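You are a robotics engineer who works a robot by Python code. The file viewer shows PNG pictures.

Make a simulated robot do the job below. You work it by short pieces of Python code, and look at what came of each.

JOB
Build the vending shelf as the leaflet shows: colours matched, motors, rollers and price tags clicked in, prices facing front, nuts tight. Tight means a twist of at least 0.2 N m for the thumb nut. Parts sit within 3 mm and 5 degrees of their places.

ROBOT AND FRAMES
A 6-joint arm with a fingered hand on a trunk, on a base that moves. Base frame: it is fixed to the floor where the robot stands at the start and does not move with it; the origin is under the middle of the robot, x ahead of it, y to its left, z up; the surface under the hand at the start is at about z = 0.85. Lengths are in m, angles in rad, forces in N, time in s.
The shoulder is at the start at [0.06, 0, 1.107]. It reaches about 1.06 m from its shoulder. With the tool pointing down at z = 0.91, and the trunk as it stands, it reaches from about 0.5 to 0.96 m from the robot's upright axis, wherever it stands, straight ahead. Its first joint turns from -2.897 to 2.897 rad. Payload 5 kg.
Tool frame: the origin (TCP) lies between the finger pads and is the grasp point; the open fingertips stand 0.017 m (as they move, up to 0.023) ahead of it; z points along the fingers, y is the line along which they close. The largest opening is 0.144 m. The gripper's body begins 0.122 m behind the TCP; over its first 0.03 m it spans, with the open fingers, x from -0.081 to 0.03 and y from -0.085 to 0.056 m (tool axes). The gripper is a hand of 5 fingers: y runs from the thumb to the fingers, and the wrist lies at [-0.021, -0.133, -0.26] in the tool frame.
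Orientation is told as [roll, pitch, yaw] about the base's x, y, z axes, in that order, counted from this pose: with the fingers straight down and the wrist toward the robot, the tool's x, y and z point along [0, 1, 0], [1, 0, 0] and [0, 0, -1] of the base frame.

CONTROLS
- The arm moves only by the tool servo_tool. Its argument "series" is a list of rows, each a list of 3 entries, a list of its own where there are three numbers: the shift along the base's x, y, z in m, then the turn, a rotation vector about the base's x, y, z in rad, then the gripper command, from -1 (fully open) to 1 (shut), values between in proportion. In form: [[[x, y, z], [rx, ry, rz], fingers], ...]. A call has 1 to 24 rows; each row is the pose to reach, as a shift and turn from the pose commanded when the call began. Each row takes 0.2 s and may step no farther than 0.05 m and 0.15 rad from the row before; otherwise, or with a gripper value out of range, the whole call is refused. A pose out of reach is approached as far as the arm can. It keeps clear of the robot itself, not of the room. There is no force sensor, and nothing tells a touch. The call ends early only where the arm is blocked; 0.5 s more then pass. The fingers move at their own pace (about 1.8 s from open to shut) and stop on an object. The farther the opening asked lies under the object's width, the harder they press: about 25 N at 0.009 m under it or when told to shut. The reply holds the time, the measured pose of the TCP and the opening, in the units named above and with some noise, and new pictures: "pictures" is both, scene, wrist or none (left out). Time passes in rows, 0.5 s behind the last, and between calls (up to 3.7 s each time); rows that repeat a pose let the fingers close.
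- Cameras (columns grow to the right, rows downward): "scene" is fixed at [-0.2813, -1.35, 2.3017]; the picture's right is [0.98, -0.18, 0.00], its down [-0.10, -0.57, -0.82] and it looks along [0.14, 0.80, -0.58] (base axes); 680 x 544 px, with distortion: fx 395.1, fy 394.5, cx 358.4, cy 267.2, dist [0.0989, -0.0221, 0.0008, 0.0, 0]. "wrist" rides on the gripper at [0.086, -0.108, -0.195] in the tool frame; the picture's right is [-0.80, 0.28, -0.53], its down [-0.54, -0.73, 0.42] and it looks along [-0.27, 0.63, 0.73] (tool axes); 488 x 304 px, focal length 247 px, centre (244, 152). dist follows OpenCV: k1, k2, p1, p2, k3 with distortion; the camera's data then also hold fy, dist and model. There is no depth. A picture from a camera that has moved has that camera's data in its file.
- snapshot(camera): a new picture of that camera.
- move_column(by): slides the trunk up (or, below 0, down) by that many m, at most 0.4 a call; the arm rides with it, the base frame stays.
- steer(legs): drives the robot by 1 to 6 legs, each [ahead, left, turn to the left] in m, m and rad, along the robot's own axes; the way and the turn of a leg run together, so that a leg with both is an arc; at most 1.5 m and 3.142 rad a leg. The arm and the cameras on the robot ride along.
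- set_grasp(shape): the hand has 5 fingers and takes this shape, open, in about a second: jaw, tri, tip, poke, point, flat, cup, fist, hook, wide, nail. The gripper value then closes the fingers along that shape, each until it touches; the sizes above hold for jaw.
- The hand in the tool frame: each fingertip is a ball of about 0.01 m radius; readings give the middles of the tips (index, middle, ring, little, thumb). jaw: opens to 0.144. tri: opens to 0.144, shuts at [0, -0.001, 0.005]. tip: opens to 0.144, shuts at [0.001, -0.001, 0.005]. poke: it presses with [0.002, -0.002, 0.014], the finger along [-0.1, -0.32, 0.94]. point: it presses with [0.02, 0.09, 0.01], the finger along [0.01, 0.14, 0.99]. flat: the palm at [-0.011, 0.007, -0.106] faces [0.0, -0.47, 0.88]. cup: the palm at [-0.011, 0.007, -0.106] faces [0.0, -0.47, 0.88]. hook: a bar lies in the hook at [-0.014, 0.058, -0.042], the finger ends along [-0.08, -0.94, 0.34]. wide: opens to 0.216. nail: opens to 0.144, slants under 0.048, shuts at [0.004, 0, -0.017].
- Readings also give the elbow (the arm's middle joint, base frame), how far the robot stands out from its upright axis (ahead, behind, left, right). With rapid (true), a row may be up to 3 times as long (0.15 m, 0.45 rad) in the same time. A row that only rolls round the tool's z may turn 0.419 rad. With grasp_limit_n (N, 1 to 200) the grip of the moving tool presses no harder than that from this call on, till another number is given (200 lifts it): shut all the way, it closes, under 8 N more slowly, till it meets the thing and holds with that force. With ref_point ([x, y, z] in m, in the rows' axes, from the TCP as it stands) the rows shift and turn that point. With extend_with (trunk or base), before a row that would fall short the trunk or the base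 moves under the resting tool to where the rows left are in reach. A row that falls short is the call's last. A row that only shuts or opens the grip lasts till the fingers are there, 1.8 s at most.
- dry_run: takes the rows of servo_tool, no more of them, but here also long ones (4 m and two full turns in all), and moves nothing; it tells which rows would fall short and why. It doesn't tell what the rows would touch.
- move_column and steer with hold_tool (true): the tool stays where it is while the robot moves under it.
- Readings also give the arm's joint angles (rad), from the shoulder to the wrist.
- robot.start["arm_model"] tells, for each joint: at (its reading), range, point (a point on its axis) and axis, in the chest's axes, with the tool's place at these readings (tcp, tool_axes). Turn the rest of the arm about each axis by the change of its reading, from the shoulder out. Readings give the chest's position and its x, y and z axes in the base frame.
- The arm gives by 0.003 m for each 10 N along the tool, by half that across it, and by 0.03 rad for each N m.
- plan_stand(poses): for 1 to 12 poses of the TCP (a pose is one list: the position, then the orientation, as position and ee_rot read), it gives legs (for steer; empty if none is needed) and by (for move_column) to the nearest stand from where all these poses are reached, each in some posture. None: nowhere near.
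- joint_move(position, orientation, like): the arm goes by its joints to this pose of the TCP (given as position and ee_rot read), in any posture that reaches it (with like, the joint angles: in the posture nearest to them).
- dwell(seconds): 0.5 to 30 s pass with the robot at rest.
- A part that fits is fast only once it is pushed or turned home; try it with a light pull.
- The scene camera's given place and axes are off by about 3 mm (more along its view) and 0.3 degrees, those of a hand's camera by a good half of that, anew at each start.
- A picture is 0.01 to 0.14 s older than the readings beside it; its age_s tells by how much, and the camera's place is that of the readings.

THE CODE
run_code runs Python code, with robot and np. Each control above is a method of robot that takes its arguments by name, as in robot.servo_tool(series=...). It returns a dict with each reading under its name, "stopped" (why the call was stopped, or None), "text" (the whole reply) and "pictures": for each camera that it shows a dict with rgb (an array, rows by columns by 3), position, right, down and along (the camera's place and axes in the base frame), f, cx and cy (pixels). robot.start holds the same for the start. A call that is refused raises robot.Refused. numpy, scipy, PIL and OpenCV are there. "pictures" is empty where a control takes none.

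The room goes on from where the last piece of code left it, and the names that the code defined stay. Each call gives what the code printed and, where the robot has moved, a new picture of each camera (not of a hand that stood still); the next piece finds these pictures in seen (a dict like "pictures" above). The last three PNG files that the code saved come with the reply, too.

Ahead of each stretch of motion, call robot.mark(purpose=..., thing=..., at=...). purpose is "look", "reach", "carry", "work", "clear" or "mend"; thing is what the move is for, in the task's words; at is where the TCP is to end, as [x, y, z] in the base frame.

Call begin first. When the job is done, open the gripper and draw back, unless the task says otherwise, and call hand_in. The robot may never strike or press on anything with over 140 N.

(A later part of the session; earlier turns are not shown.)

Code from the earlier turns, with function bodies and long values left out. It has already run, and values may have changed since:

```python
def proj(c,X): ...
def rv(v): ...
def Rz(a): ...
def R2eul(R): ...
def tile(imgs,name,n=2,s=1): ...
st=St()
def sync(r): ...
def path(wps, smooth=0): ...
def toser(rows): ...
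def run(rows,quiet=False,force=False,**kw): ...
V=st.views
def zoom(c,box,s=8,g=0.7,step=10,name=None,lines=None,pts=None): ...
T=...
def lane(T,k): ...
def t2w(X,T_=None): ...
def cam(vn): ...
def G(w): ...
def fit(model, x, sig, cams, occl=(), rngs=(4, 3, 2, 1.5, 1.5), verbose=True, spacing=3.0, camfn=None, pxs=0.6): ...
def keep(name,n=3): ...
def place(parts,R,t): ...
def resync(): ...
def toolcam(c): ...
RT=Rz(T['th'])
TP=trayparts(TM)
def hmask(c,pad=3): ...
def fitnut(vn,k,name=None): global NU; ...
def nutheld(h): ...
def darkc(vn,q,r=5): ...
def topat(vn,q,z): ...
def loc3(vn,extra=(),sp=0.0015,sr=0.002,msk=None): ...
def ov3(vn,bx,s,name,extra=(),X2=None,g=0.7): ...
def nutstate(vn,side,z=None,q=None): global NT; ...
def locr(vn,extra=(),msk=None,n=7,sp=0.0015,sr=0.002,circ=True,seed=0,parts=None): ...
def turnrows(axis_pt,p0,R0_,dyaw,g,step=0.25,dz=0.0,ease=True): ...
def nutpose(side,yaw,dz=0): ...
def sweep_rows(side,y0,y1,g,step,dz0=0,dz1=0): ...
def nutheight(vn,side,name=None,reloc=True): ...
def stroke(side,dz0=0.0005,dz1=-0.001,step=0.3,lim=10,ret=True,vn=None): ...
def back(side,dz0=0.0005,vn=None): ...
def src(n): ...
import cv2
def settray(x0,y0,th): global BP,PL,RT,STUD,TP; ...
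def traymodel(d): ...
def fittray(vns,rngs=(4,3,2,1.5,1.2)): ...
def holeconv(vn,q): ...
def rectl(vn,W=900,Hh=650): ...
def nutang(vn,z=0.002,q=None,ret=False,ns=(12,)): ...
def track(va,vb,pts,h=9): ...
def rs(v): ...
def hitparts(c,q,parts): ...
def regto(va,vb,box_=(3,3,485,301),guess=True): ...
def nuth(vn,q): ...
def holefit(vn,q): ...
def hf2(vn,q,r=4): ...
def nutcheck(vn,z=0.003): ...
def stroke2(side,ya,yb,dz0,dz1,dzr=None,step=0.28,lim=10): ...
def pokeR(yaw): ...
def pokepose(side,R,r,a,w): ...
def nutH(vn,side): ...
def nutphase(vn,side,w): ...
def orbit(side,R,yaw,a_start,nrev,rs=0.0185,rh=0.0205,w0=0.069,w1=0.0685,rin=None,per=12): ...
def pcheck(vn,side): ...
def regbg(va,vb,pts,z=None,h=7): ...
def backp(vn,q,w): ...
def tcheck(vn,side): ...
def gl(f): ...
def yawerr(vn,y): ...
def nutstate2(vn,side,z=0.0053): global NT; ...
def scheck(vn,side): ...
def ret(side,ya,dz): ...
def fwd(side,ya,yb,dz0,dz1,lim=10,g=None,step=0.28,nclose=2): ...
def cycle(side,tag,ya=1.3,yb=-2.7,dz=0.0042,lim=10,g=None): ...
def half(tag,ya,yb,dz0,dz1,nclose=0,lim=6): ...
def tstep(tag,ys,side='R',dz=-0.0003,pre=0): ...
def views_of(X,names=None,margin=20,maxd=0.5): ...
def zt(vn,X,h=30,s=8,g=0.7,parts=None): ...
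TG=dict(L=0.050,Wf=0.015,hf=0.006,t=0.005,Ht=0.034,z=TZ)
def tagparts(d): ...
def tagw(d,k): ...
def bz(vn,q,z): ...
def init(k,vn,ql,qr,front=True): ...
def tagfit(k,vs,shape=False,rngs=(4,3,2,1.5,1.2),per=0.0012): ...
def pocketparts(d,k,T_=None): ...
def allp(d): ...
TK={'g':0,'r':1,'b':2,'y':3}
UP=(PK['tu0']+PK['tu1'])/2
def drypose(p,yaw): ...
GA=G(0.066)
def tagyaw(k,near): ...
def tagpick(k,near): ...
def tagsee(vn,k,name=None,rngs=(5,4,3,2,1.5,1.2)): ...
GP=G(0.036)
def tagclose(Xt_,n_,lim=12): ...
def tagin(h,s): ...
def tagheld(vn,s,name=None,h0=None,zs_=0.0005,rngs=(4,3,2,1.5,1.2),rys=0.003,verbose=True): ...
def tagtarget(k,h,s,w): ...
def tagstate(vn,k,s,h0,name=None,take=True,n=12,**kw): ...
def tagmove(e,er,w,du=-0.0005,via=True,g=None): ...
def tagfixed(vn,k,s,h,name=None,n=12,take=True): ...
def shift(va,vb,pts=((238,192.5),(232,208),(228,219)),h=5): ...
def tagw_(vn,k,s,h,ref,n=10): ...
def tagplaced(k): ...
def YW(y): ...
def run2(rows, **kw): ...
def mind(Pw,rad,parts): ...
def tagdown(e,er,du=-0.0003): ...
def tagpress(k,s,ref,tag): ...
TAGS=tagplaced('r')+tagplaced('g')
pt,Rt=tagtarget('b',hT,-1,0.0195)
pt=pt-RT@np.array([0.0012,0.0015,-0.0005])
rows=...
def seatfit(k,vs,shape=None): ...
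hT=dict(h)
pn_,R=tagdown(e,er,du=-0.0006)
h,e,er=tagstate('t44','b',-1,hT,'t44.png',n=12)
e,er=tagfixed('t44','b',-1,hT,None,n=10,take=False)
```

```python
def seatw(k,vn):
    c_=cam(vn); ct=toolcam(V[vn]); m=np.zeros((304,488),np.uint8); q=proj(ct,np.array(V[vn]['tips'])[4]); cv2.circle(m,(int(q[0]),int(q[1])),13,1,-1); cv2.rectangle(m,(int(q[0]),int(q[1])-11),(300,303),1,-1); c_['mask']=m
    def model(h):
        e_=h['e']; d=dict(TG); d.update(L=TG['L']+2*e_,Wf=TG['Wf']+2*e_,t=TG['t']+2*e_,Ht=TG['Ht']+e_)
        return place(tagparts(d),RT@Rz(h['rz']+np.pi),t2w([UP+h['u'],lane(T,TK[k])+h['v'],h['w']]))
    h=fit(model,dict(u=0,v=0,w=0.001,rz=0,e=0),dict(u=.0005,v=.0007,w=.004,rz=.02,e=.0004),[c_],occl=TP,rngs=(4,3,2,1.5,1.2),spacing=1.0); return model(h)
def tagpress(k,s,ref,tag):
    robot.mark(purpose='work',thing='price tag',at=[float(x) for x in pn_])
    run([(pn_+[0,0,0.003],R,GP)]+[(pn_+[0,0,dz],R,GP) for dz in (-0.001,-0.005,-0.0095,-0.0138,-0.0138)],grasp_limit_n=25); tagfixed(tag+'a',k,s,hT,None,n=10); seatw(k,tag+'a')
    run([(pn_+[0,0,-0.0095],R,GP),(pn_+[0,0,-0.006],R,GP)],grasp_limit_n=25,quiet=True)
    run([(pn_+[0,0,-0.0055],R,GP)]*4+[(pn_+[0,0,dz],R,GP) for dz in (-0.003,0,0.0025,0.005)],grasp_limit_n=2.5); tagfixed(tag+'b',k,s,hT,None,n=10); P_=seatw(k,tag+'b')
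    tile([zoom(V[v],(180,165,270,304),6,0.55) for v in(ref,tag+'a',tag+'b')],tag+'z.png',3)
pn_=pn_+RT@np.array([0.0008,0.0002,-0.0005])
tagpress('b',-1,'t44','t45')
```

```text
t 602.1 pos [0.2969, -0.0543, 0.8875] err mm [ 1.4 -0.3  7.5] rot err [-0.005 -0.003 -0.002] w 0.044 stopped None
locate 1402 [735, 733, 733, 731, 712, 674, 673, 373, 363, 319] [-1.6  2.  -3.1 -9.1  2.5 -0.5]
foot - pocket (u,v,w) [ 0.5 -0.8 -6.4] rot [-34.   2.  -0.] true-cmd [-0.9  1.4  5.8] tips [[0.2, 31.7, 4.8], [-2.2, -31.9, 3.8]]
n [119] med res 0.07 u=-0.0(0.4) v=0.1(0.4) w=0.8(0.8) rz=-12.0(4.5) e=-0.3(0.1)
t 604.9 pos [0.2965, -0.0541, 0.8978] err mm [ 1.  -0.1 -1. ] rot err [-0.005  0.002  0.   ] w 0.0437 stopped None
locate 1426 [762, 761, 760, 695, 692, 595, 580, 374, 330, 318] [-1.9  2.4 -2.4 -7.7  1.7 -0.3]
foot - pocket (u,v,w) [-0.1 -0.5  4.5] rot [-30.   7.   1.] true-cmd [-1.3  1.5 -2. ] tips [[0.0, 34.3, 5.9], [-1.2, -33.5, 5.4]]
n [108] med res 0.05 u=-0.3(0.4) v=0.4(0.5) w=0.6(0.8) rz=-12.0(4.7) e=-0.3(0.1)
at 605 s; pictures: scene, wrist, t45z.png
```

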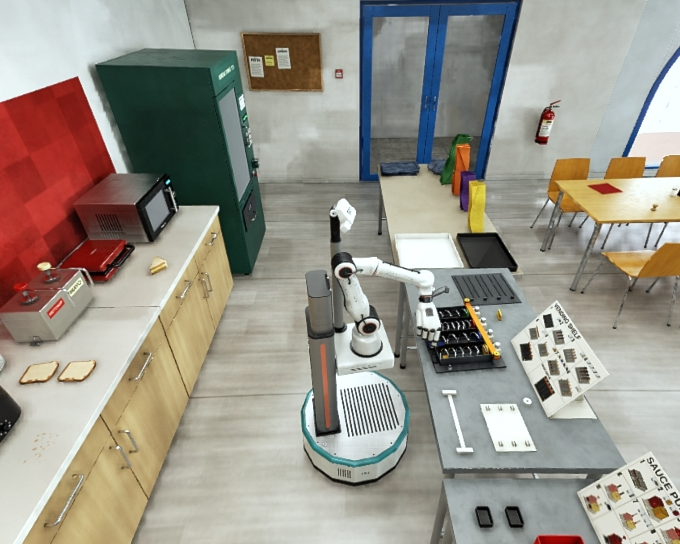

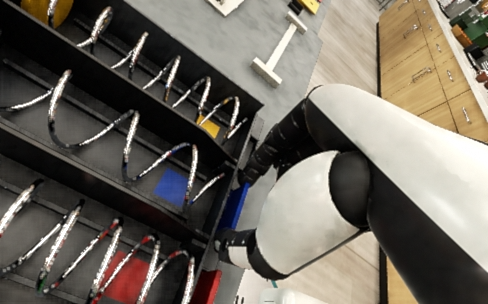

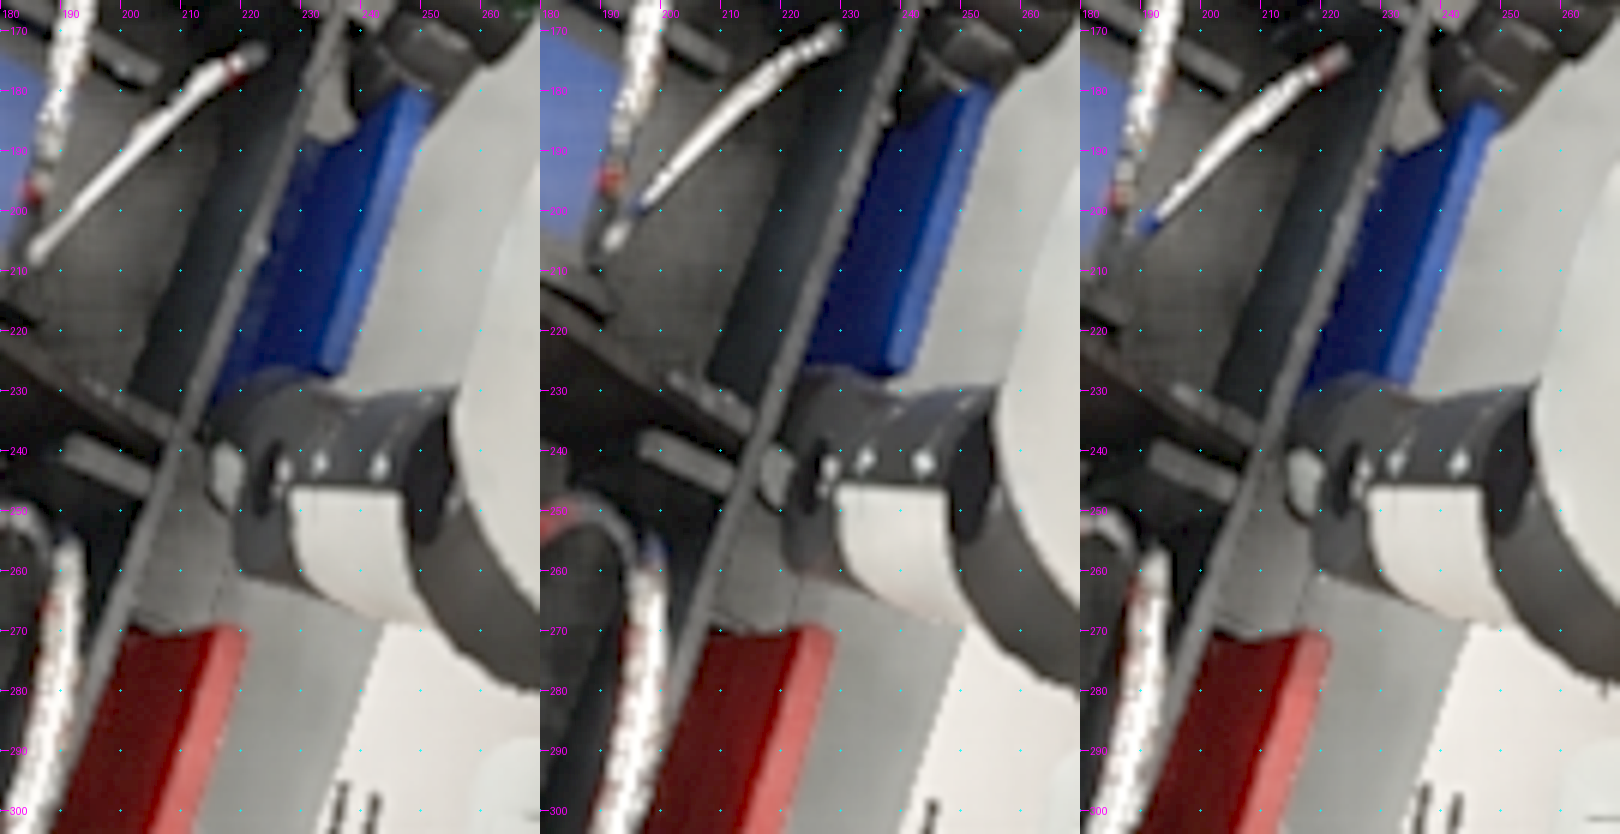

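```python
TAGS=TAGS+tagplaced('b'); p=st.p.copy()
robot.mark(purpose='clear',thing='blue price tag',at=[float(x) for x in p+[0,0,0.06]])
run([(p,R,G(0.056)),(p+[0,0,0.015],R,G(0.06)),(p+[0,0,0.04],R,GA),(p+[0.008,0,0.065],R,GA),(p+[0.03,0,0.085],R,GA)],grasp_limit_n=12)
pg,Rg=tagpick('y',-1.81); pl=t2w([UP,lane(T,3),0.032])
def dryseq(poses,sh):
    rows=[]; p0,y0=st.p,R2eul(st.R)[2]; n=max(2,24//len(poses))
    for p1,y1 in poses:
        p1=np.array(p1)-[sh[0],sh[1],0]
        rows+=[(p0+(p1-p0)*t,YW(y0+(y1-y0)*t),0) for t in np.arange(1,n+1)/n]; p0,y0=p1,y1
    d=robot.dry_run(series=toser(rows[:24])); return 'ok' if 'every row is in reach' in d['text'] else d['text'][:150]
for sh in [(0,0),(0.02,0),(0.03,0),(0.04,0),(0.05,0),(0.04,-0.04),(0.03,0.04)]:
    print(sh,dryseq([(pg+[-0.06,-0.02,0.1],-1.75),(pg+[0,0,0.05],-1.81),(pg,-1.81),(pg+[-0.04,-0.02,0.1],-1.75),(pl+[0,0,0.06],-1.62),(pl-[0,0,0.014],-1.62)],sh))
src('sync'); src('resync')
```

```text
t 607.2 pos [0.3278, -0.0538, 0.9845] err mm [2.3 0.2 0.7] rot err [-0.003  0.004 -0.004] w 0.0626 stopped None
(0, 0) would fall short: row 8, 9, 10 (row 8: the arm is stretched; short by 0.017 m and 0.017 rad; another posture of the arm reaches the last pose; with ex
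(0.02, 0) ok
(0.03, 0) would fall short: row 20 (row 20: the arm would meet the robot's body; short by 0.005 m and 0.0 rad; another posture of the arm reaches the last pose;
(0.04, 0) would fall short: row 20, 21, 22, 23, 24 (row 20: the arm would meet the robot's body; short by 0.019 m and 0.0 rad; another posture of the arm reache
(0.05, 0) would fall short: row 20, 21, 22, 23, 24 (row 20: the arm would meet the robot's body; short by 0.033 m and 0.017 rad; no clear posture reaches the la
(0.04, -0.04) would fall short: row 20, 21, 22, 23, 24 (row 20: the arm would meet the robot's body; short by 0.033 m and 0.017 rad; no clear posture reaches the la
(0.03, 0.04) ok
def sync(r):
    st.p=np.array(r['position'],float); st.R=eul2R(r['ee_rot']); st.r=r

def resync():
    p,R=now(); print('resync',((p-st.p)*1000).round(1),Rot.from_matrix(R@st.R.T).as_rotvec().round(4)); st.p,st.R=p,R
at 607 s; pictures: scene, wrist
```

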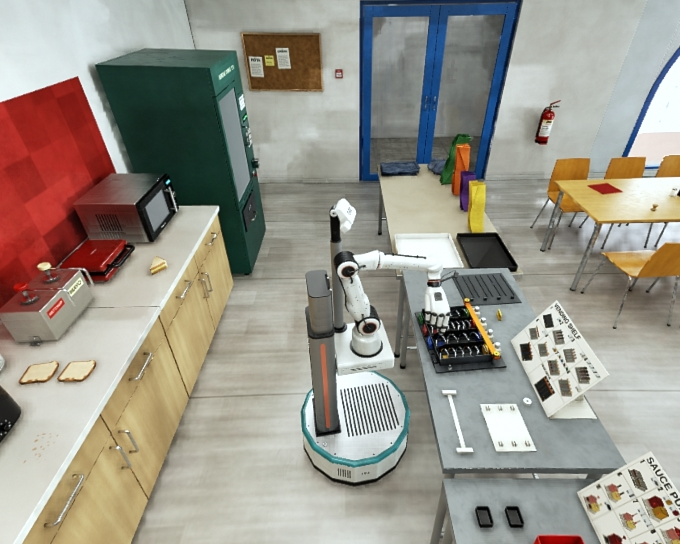

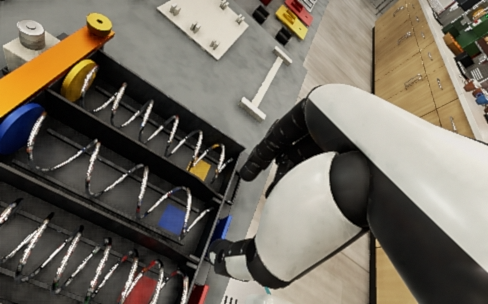

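```python
def dryz(poses,sh):
    return dryseq([(np.array(p_)-[0,0,sh[2]],y_) for p_,y_ in poses],sh)
PINS={'L':t2w([-0.193,0.19,0.022]),'R':t2w([-0.193,-0.19,0.022])}; print(PINS)
for sh in [(0,0,0.06),(0,0,0.1),(0,0,0.15),(0.03,0.04,0),(0.035,0.06,0)]:
    print(sh,dryz([(pg+[-0.06,-0.02,0.1],-1.75),(pg+[0.008,0,0.05],-1.81),(pg+[0.008,0,0],-1.81),(pg+[-0.04,-0.02,0.1],-1.75),(pl+[0,0,0.06],-1.62),(pl-[0.005,0,0.014],-1.62)],sh))
for sh in [(0,0,0),(0,0,0.1),(0.03,0.04,0)]:
    for s in 'RL':
        print(sh,s,[(y_,dryz([(np.array([0.45,-0.03,0.99]),y_*0.5),(PINS[s]+[0,0,0.06],y_),(PINS[s]-[0,0,0.012],y_)],sh)[:40]) for y_ in(-1.62,-0.05,1.52)])
```

```text
{'L': array([0.3601, 0.1756, 0.8823]), 'R': array([ 0.3417, -0.2039,  0.8823])}
(0, 0, 0.06) would fall short: row 8 (row 8: the arm is stretched; short by 0.006 m and 0.0 rad; another posture of the arm reaches the last pose; with extend_with
(0, 0, 0.1) would fall short: row 23, 24 (row 23: joint 3 at its end (1 is at the shoulder); short by 0.008 m and 0.0 rad; the last pose is in reach with the trun
(0, 0, 0.15) would fall short: row 21, 22, 23, 24 (row 21: joint 3 at its end (1 is at the shoulder); short by 0.011 m and 0.0 rad; the last pose is in reach with 
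(0.03, 0.04, 0) ok
(0.035, 0.06, 0) would fall short: row 20, 21, 22, 23, 24 (row 20: the arm would meet the robot's body; short by 0.009 m and 0.0 rad; the last pose is in reach with th
(0, 0, 0) R [(-1.62, 'ok'), (-0.05, 'ok'), (1.52, 'would fall short: row 3, 4, 5, 6, 7, 8, ')]
(0, 0, 0) L [(-1.62, 'ok'), (-0.05, 'would fall short: row 13, 14, 15, 16, 17'), (1.52, 'would fall short: row 3, 4, 5, 6, 7, 8, ')]
(0, 0, 0.1) R [(-1.62, 'ok'), (-0.05, 'ok'), (1.52, 'would fall short: row 3, 4, 5, 6, 7, 8, ')]
(0, 0, 0.1) L [(-1.62, 'ok'), (-0.05, 'would fall short: row 14, 15, 16, 17, 18'), (1.52, 'would fall short: row 3, 4, 5, 6, 7, 8, ')]
(0.03, 0.04, 0) R [(-1.62, 'ok'), (-0.05, 'ok'), (1.52, 'would fall short: row 2, 3, 4, 5, 6, 7, ')]
(0.03, 0.04, 0) L [(-1.62, 'ok'), (-0.05, 'would fall short: row 12, 13, 14, 15, 16'), (1.52, 'would fall short: row 2, 3, 4, 5, 6, 7, ')]
at 607 s; pictures: scene, wrist
```

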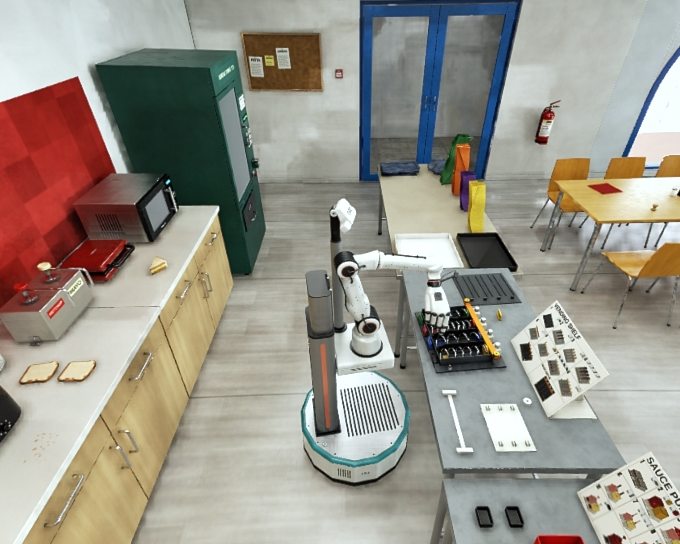

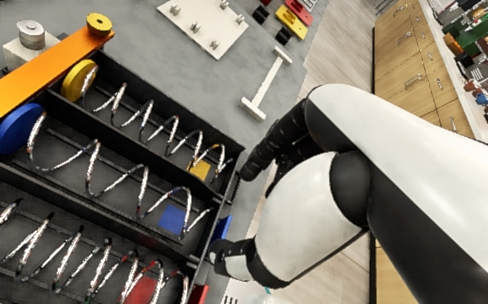

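```python
robot.mark(purpose='reach',thing='yellow price tag',at=[float(x) for x in pg])
g_=st.g; pc,Rc=st.p.copy(),st.R; r=robot.move_column(by=0.06); print(r['position'],r['chest position'],r['stopped']); sync(r); st.g=g_; resync()
rows=path([(np.array([0.50,0.01,1.01]),YW(-1.7),GA,0.045),(pg+[-0.065,-0.015,0.105],YW(-1.78),GA,0.04),(pg+[-0.012,-0.002,0.05],Rg,GA,0.028),(pg+[0,0,0.032],Rg,GA,0.022)],1)
run2(rows); d,Xt_,n_=tagsee('t50','y','t50.png'); print(st.r['joint angles'])
```

```text
[0.3286, -0.0545, 1.0451] [-0.0538, 0.0698, 1.0176] None
resync [-1.   2.4 -0.6] [-0.0011 -0.0011 -0.0031]
t 612.4 pos [0.7255, 0.0893, 0.9149] err mm [ 0.9 -2.9  2.1] rot err [-0.001  0.002  0.006] w 0.0624 stopped None
n [180] med res 0.22 yx=726.9(0.1) yy=91.9(0.1) ya=2913.9(4.5)
grip point in tool [ 0.8 -0.9 37.2] normal in tool [-1.     0.002  0.002] tips [[0.4, 42.8, 5.7], [-0.2, -44.9, 4.8]] off [ 1.4 -1.   0.7]
[-0.194, 1.089, 0.0, 0.508, -1.419, 2.274, 1.119]
at 612 s; pictures: scene, wrist, t50.png
```

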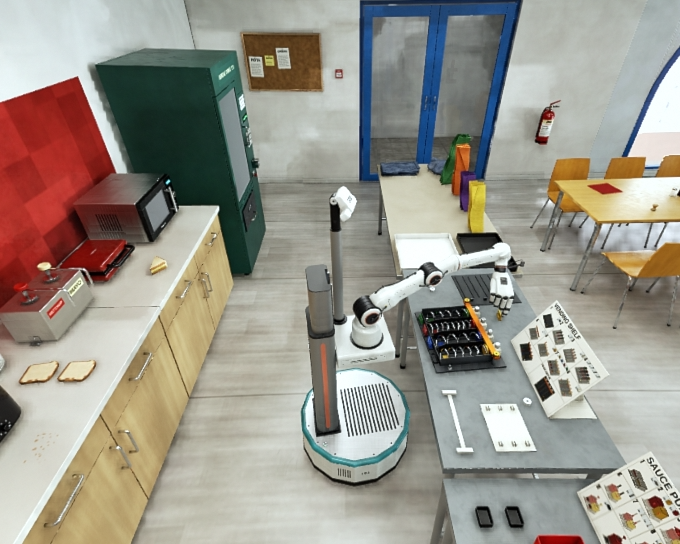

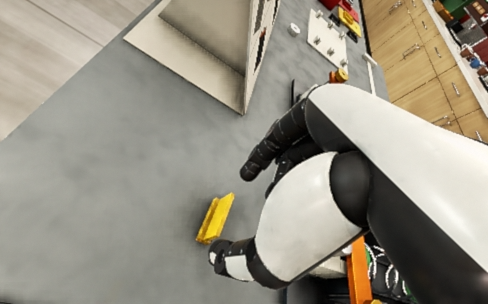

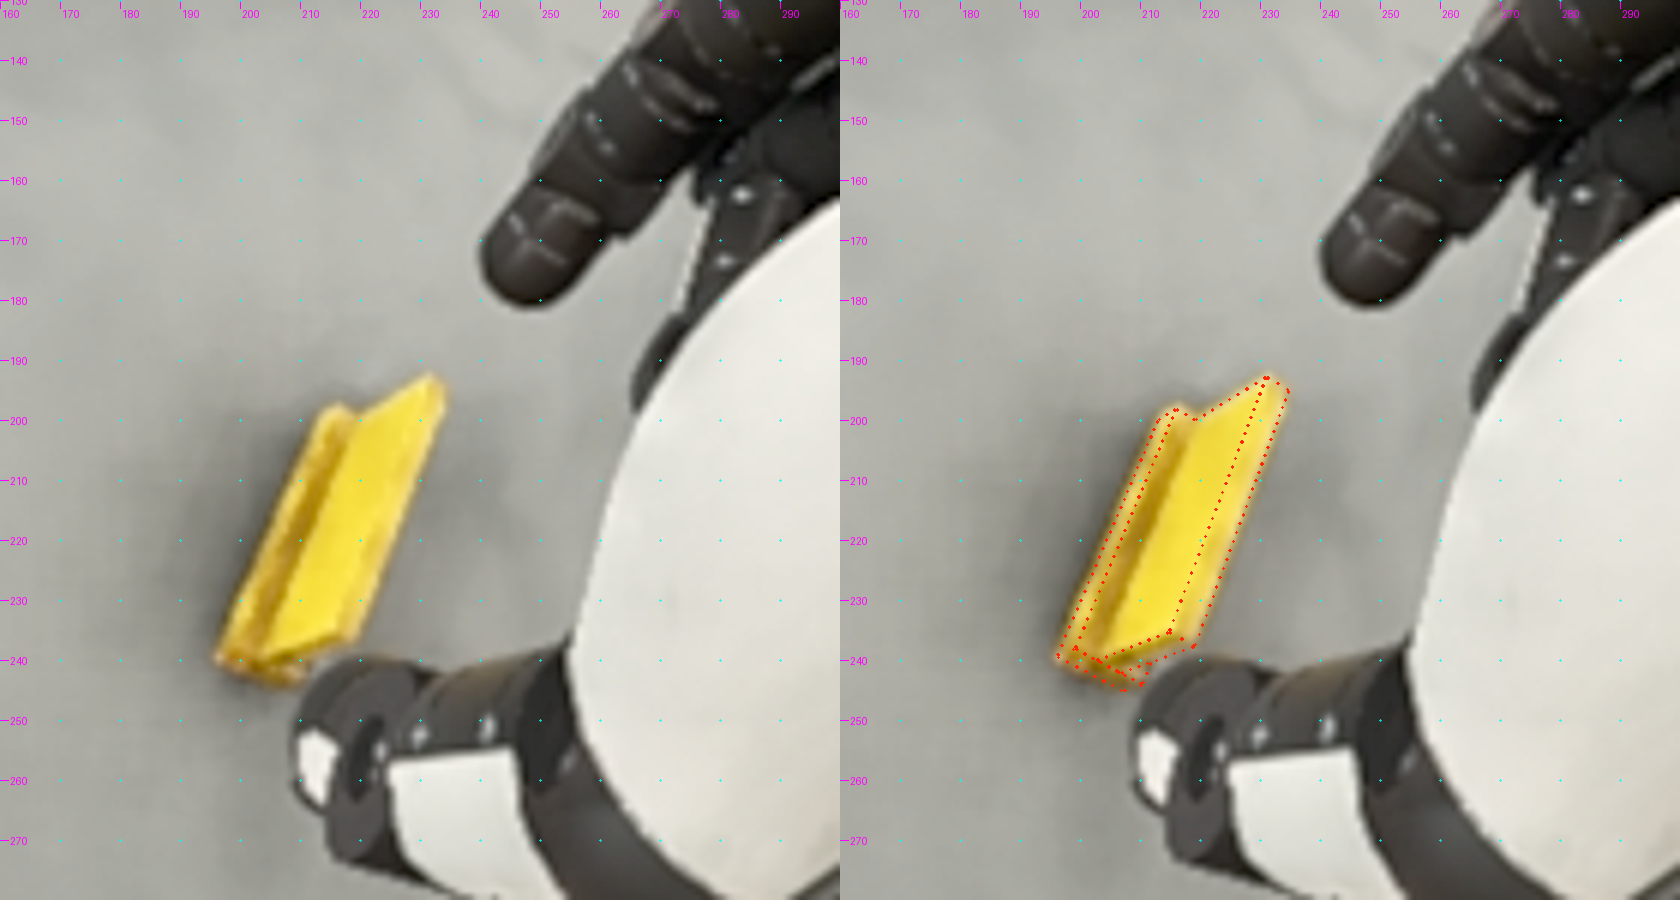

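```python
p,R=tagclose(Xt_,n_); keep('t51')
robot.mark(purpose='carry',thing='yellow price tag',at=[float(x) for x in pl])
run(path([(p+[0,0,0.006],R,GP),(p+[-0.008,0,0.04],R,GP,0.02)])); keep('t52')
h11=tagheld('t51',-1); hT=tagheld('t52',-1,'t52.png'); print(V['t52']['tips'])
```

```text
t 614.8 pos [0.7258, 0.0919, 0.8804] err mm [ 0.4 -1.1  0.8] rot err [-0.001  0.002  0.004] w 0.0461 stopped None
t 616.0 pos [0.7205, 0.0917, 0.9204] err mm [ 3.1 -1.3  0.8] rot err [-0.001  0.002  0.004] w 0.0461 stopped None
n [209] med res 0.29 x=0.2(0.2) y=1.8(0.3) z=4.0(0.5) rx=-11.3(8.5) ry=5.1(2.7) rz=-7.0(4.9) e=-0.0(0.1)
n [210] med res 0.33 x=0.3(0.2) y=2.0(0.3) z=4.1(0.5) rx=-14.1(9.0) ry=4.7(2.7) rz=-8.4(5.0) e=-0.2(0.1)
[[-0.0004, 0.0321, 0.0052], [-0.0112, -0.0027, -0.0832], [-0.0363, -0.0059, -0.0929], [-0.0523, -0.0065, -0.1002], [0.0006, -0.0336, 0.0037]]
at 616 s; pictures: scene, wrist, t52.png
```

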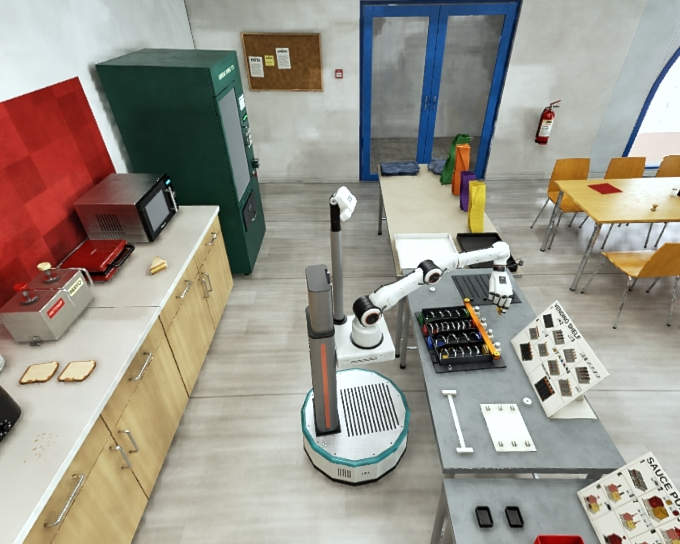

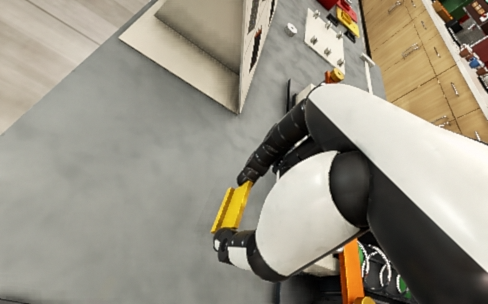

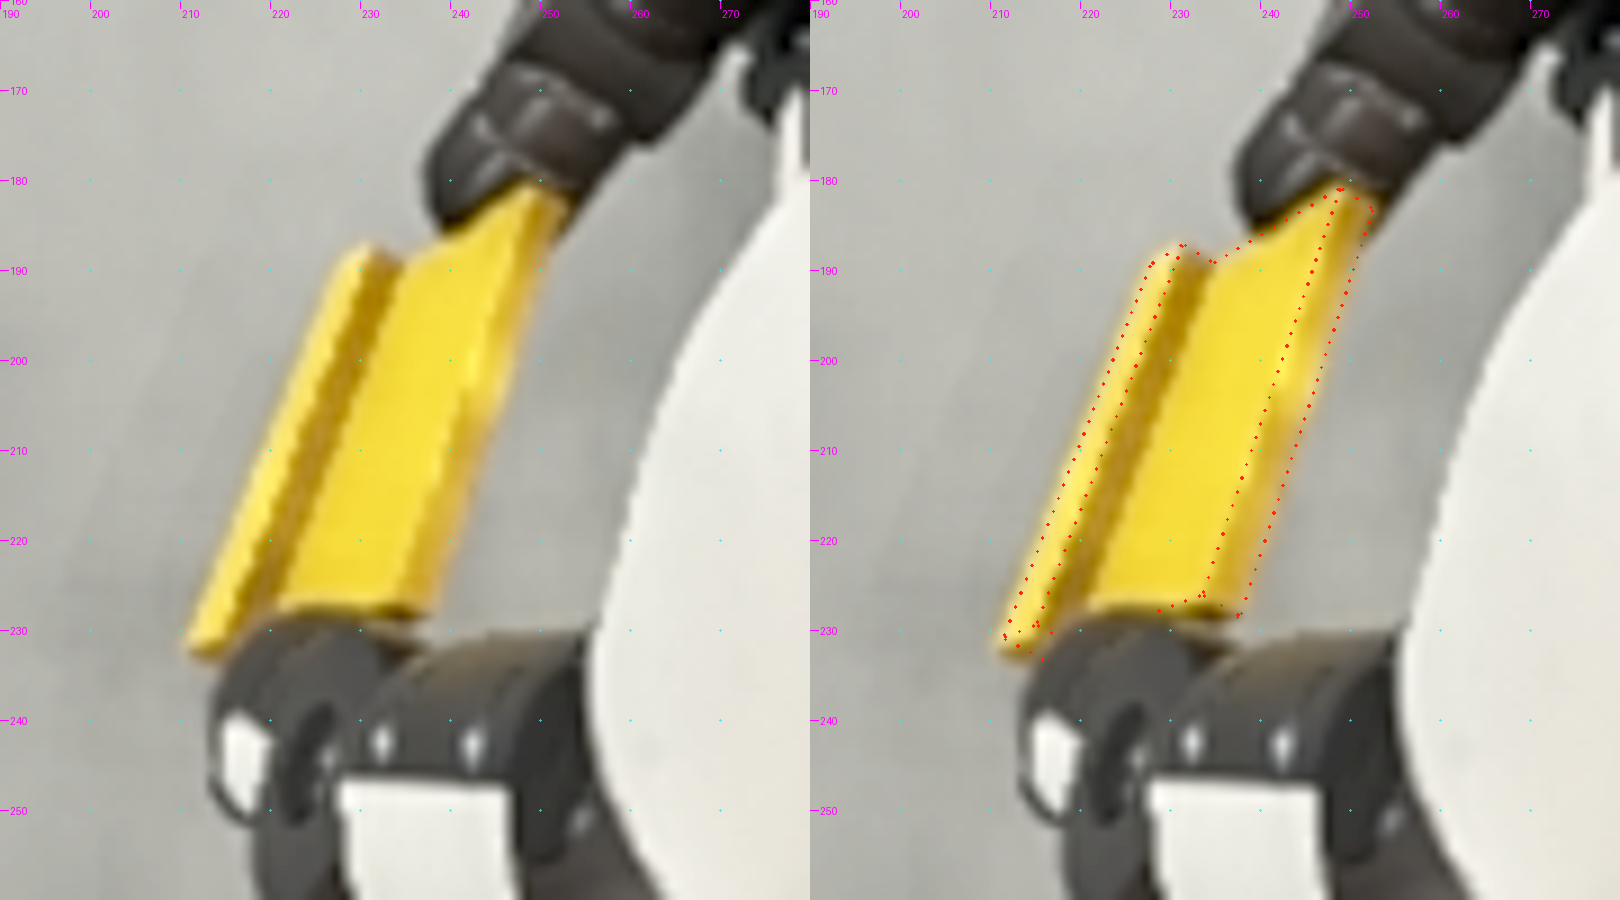

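```python
hT=dict(hT,rx=-0.005,y=0.0012,x=0.0006,z=0.0043,ry=0)
pt,Rt=tagtarget('y',hT,-1,0.019); pt=pt-RT@np.array([-0.0004,0.0016,-0.0015])
rows=path([(st.p+[-0.04,-0.015,0.055],YW(-1.78),GP,0.035),(np.array([0.56,0.0,0.995]),YW(-1.72),GP,0.048),(pt+[0.04,0.02,0.075],Rt,GP,0.048),(pt+[0,0,0.035],Rt,GP,0.03),(pt,Rt,GP,0.018)],1)
print(len(rows)); run2(rows)
h,e,er=tagstate('t53','y',-1,hT,'t53.png',n=16)
```

```text
15
t 620.0 pos [0.2906, -0.1406, 0.9106] err mm [ 0.  -1.4 -2. ] rot err [0.003 0.001 0.001] w 0.0459 stopped None
n [207] med res 0.18 x=0.6(0.2) y=1.8(0.3) z=4.1(0.5) rx=-4.2(9.1) ry=1.8(2.6) rz=-5.9(4.9) e=-0.0(0.1)
locate 1218 [757, 757, 756, 756, 756, 756, 756, 754, 753, 745, 714, 714, 713, 708, 352, 312] [ -1.9   2.7  -1.2 -12.3   0.9   0.9]
foot - pocket (u,v,w) [-1.9 -2.5 18.3] rot [-10.  -2.  -1.] true-cmd [-2.4 -0.1 -2.4] tips [[-0.4, 32.1, 5.2], [0.6, -33.6, 3.7]]
at 620 s; pictures: scene, wrist, t53.png
```

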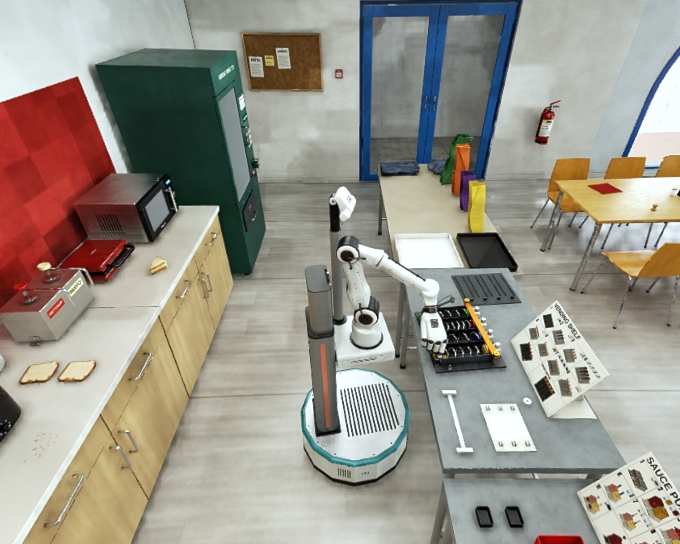

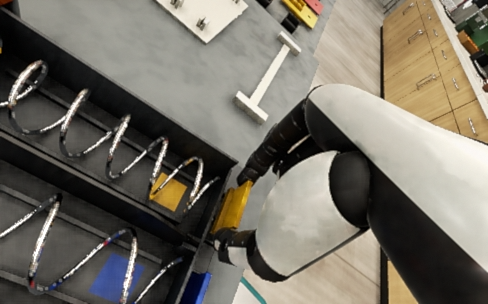

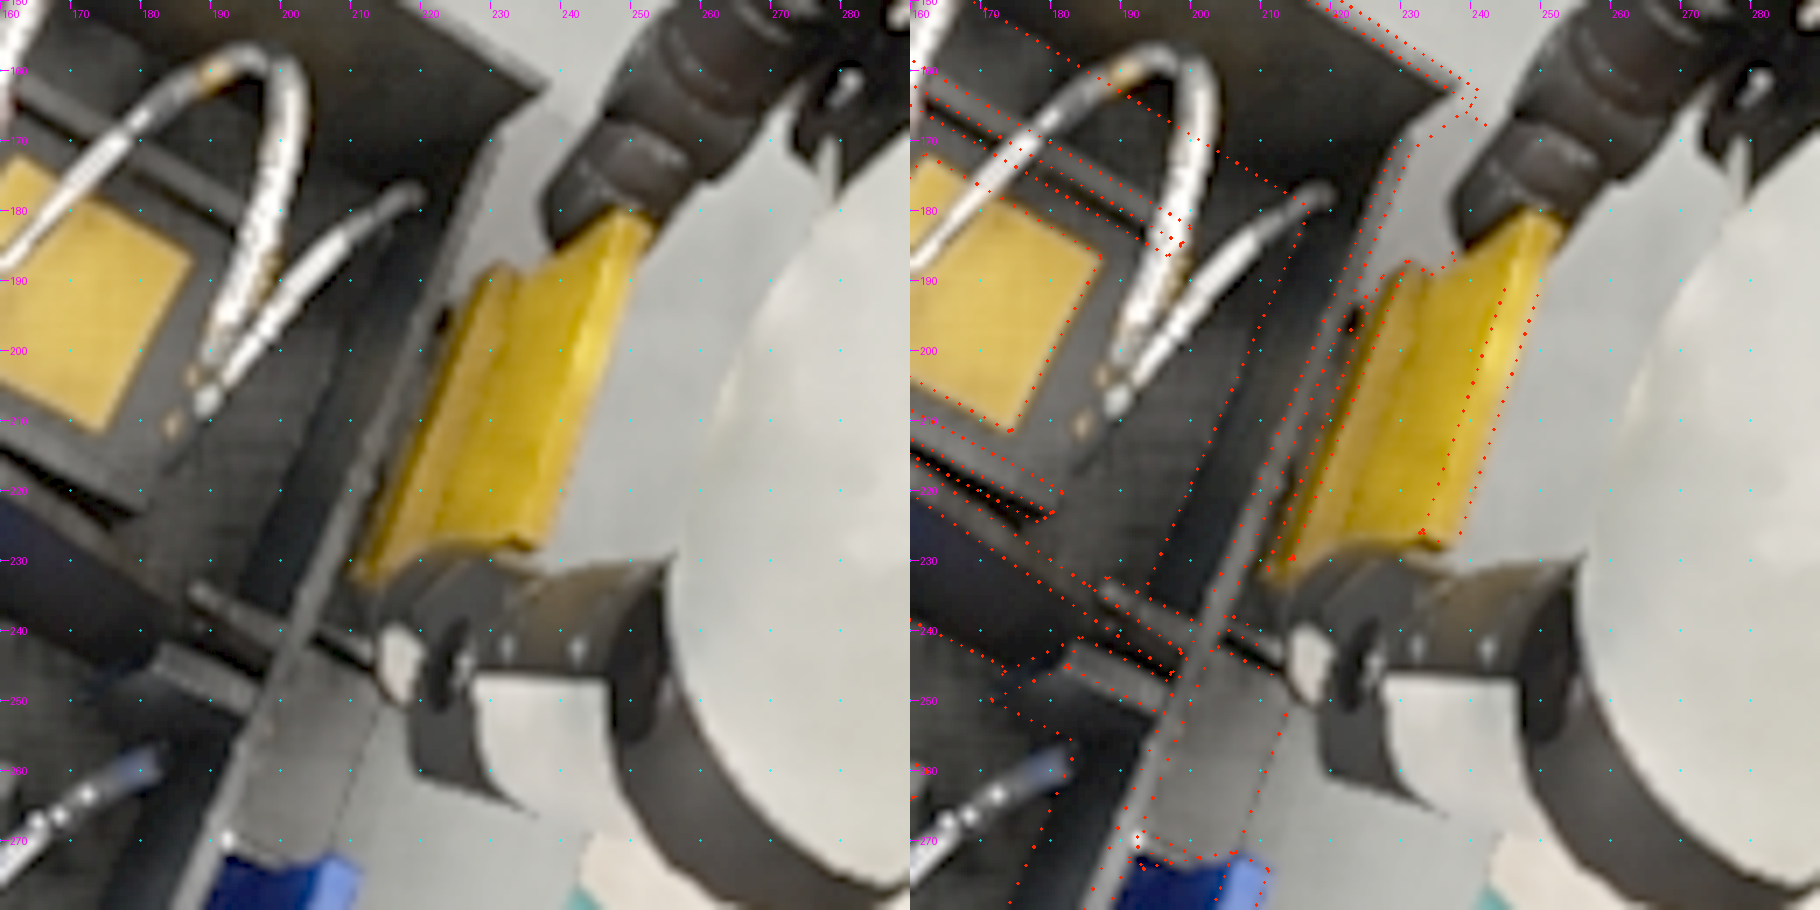

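```python
hT=dict(h); hT['y']=h['y']-0.0003
e2=e+np.array([0,0.0003,0])
robot.mark(purpose='carry',thing='price tag',at=[float(x) for x in st.p-RT@e2])
pn_,R=tagdown(e2,er,du=-0.0004)
h,e,er=tagstate('t54','y',-1,hT,'t54.png')
```

```text
t 621.2 pos [0.2939, -0.139, 0.8968] err mm [ 1.7 -1.9 -0.3] rot err [ 0.003  0.001 -0.   ] w 0.0459 stopped None
n [203] med res 0.28 x=0.2(0.2) y=2.5(0.3) z=4.4(0.5) rx=-16.3(9.2) ry=-3.4(2.6) rz=-11.0(5.3) e=-0.3(0.1)
locate 1156 [673, 673, 672, 672, 670, 670, 651, 635, 635, 625, 615, 600] [-1.3  2.5 -0.2 -7.9  0.9  1.4]
foot - pocket (u,v,w) [-0.4 -1.4  4.5] rot [-21.   5.   3.] true-cmd [-1.8 -0.3 -0.5] tips [[-0.4, 32.1, 5.2], [0.2, -32.8, 4.0]]
at 621 s; pictures: scene, wrist, t54.png
```

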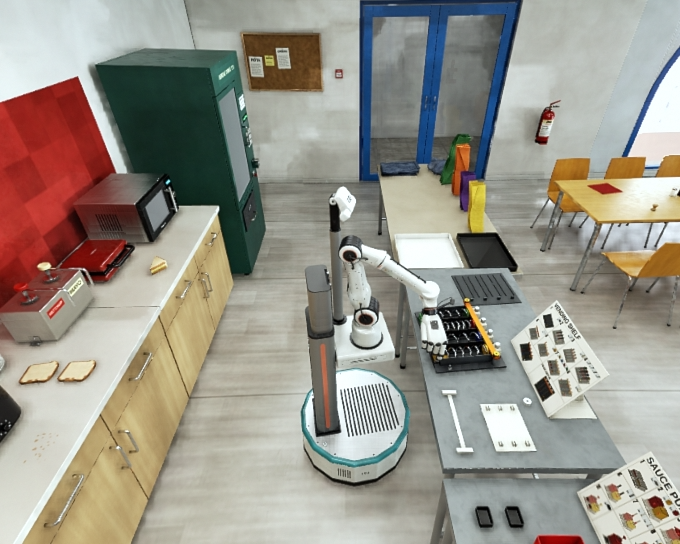

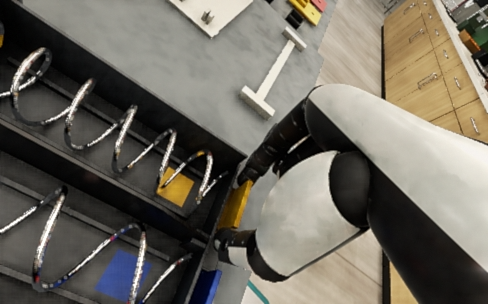

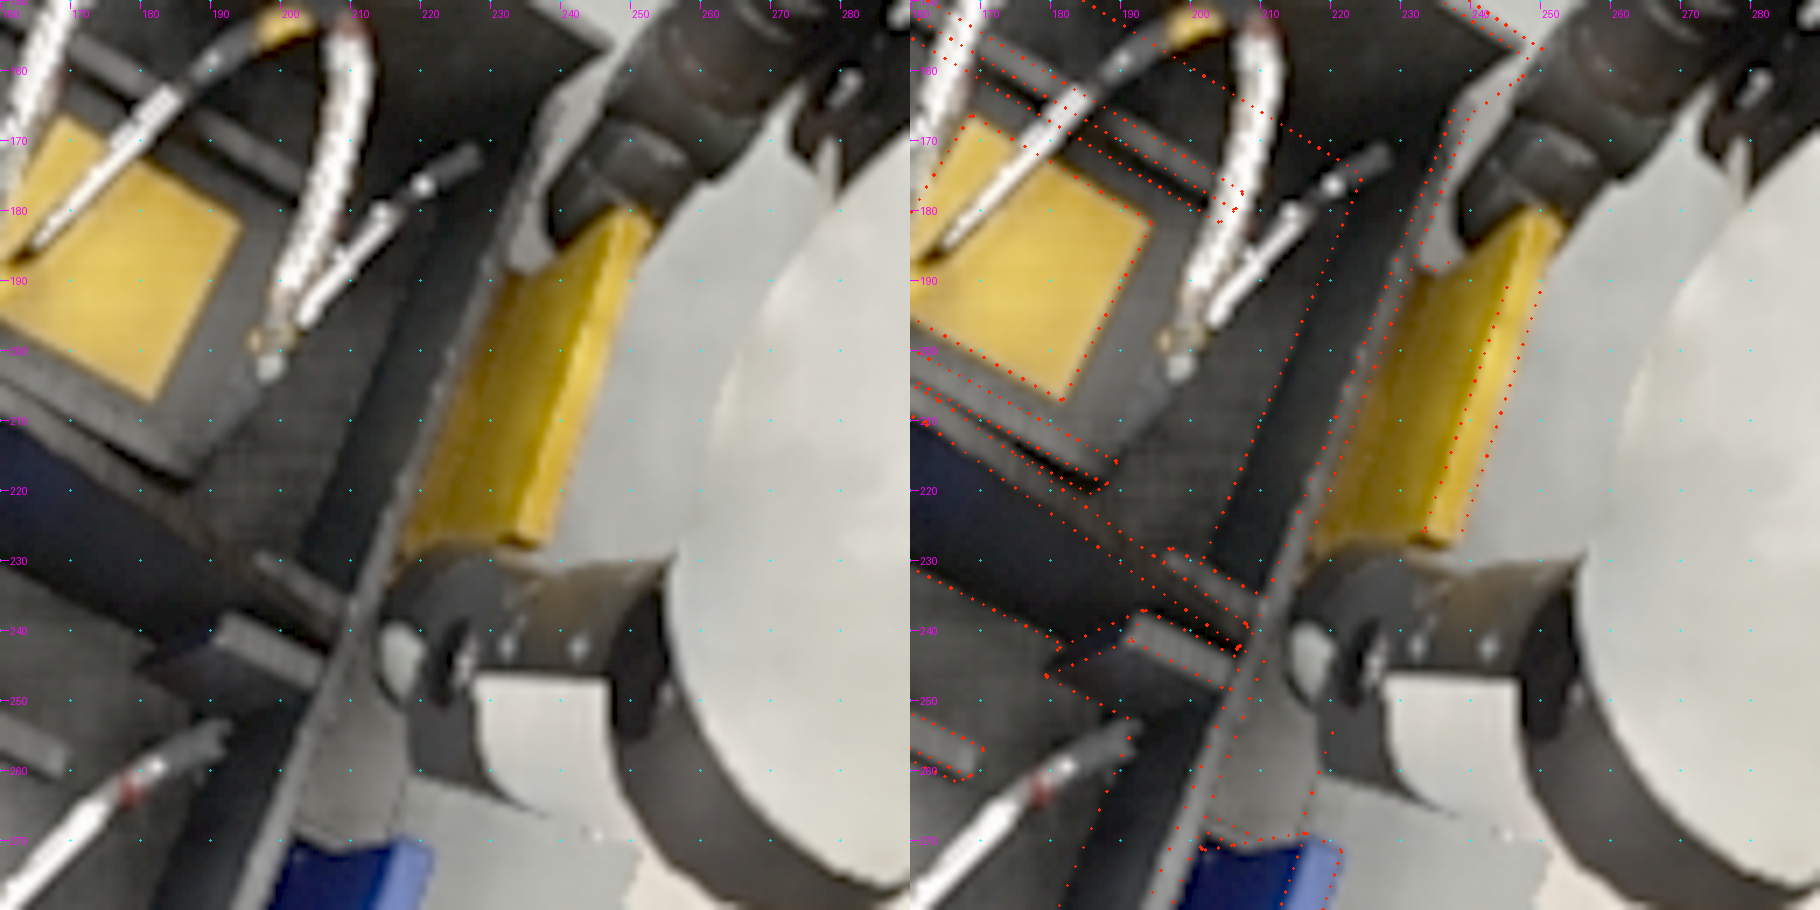

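```python
pn_=pn_+RT@np.array([0.0003,0.0004,-0.001])
tagpress('y',-1,'t54','t55')
```

```text
t 622.6 pos [0.2938, -0.1393, 0.8882] err mm [ 1.3 -2.6  8.7] rot err [-0.    -0.007 -0.   ] w 0.0451 stopped None
locate 1129 [635, 633, 618, 617, 617, 570, 364, 349, 256, 237] [-2.5  2.9 -1.  -8.8  0.5 -0. ]
foot - pocket (u,v,w) [ 0.6 -0.  -5.1] rot [-12.  -8.  -2.] true-cmd [-1.8 -0.5  7.3] tips [[-1.2, 33.0, 4.3], [-0.4, -32.2, 4.1]]
n [116] med res 0.09 u=-0.1(0.4) v=0.4(0.5) w=1.0(0.8) rz=-3.7(4.6) e=-0.3(0.1)
t 625.5 pos [0.2929, -0.1394, 0.8975] err mm [ 0.4 -2.7 -0.8] rot err [ 0.004 -0.004 -0.   ] w 0.0458 stopped None
locate 1146 [665, 665, 664, 664, 663, 663, 663, 662, 628, 628] [-1.5  2.1 -1.1 -8.7  1.1  1.1]
foot - pocket (u,v,w) [ 0.1 -0.3  5.5] rot [-7. -3. -1.] true-cmd [-2.1 -0.9 -0.9] tips [[0.2, 33.9, 6.1], [-0.7, -33.8, 4.9]]
n [113] med res 0.09 u=-0.1(0.4) v=0.2(0.4) w=1.2(0.8) rz=-2.6(4.8) e=-0.2(0.1)
at 626 s; pictures: scene, wrist, t55z.png
```

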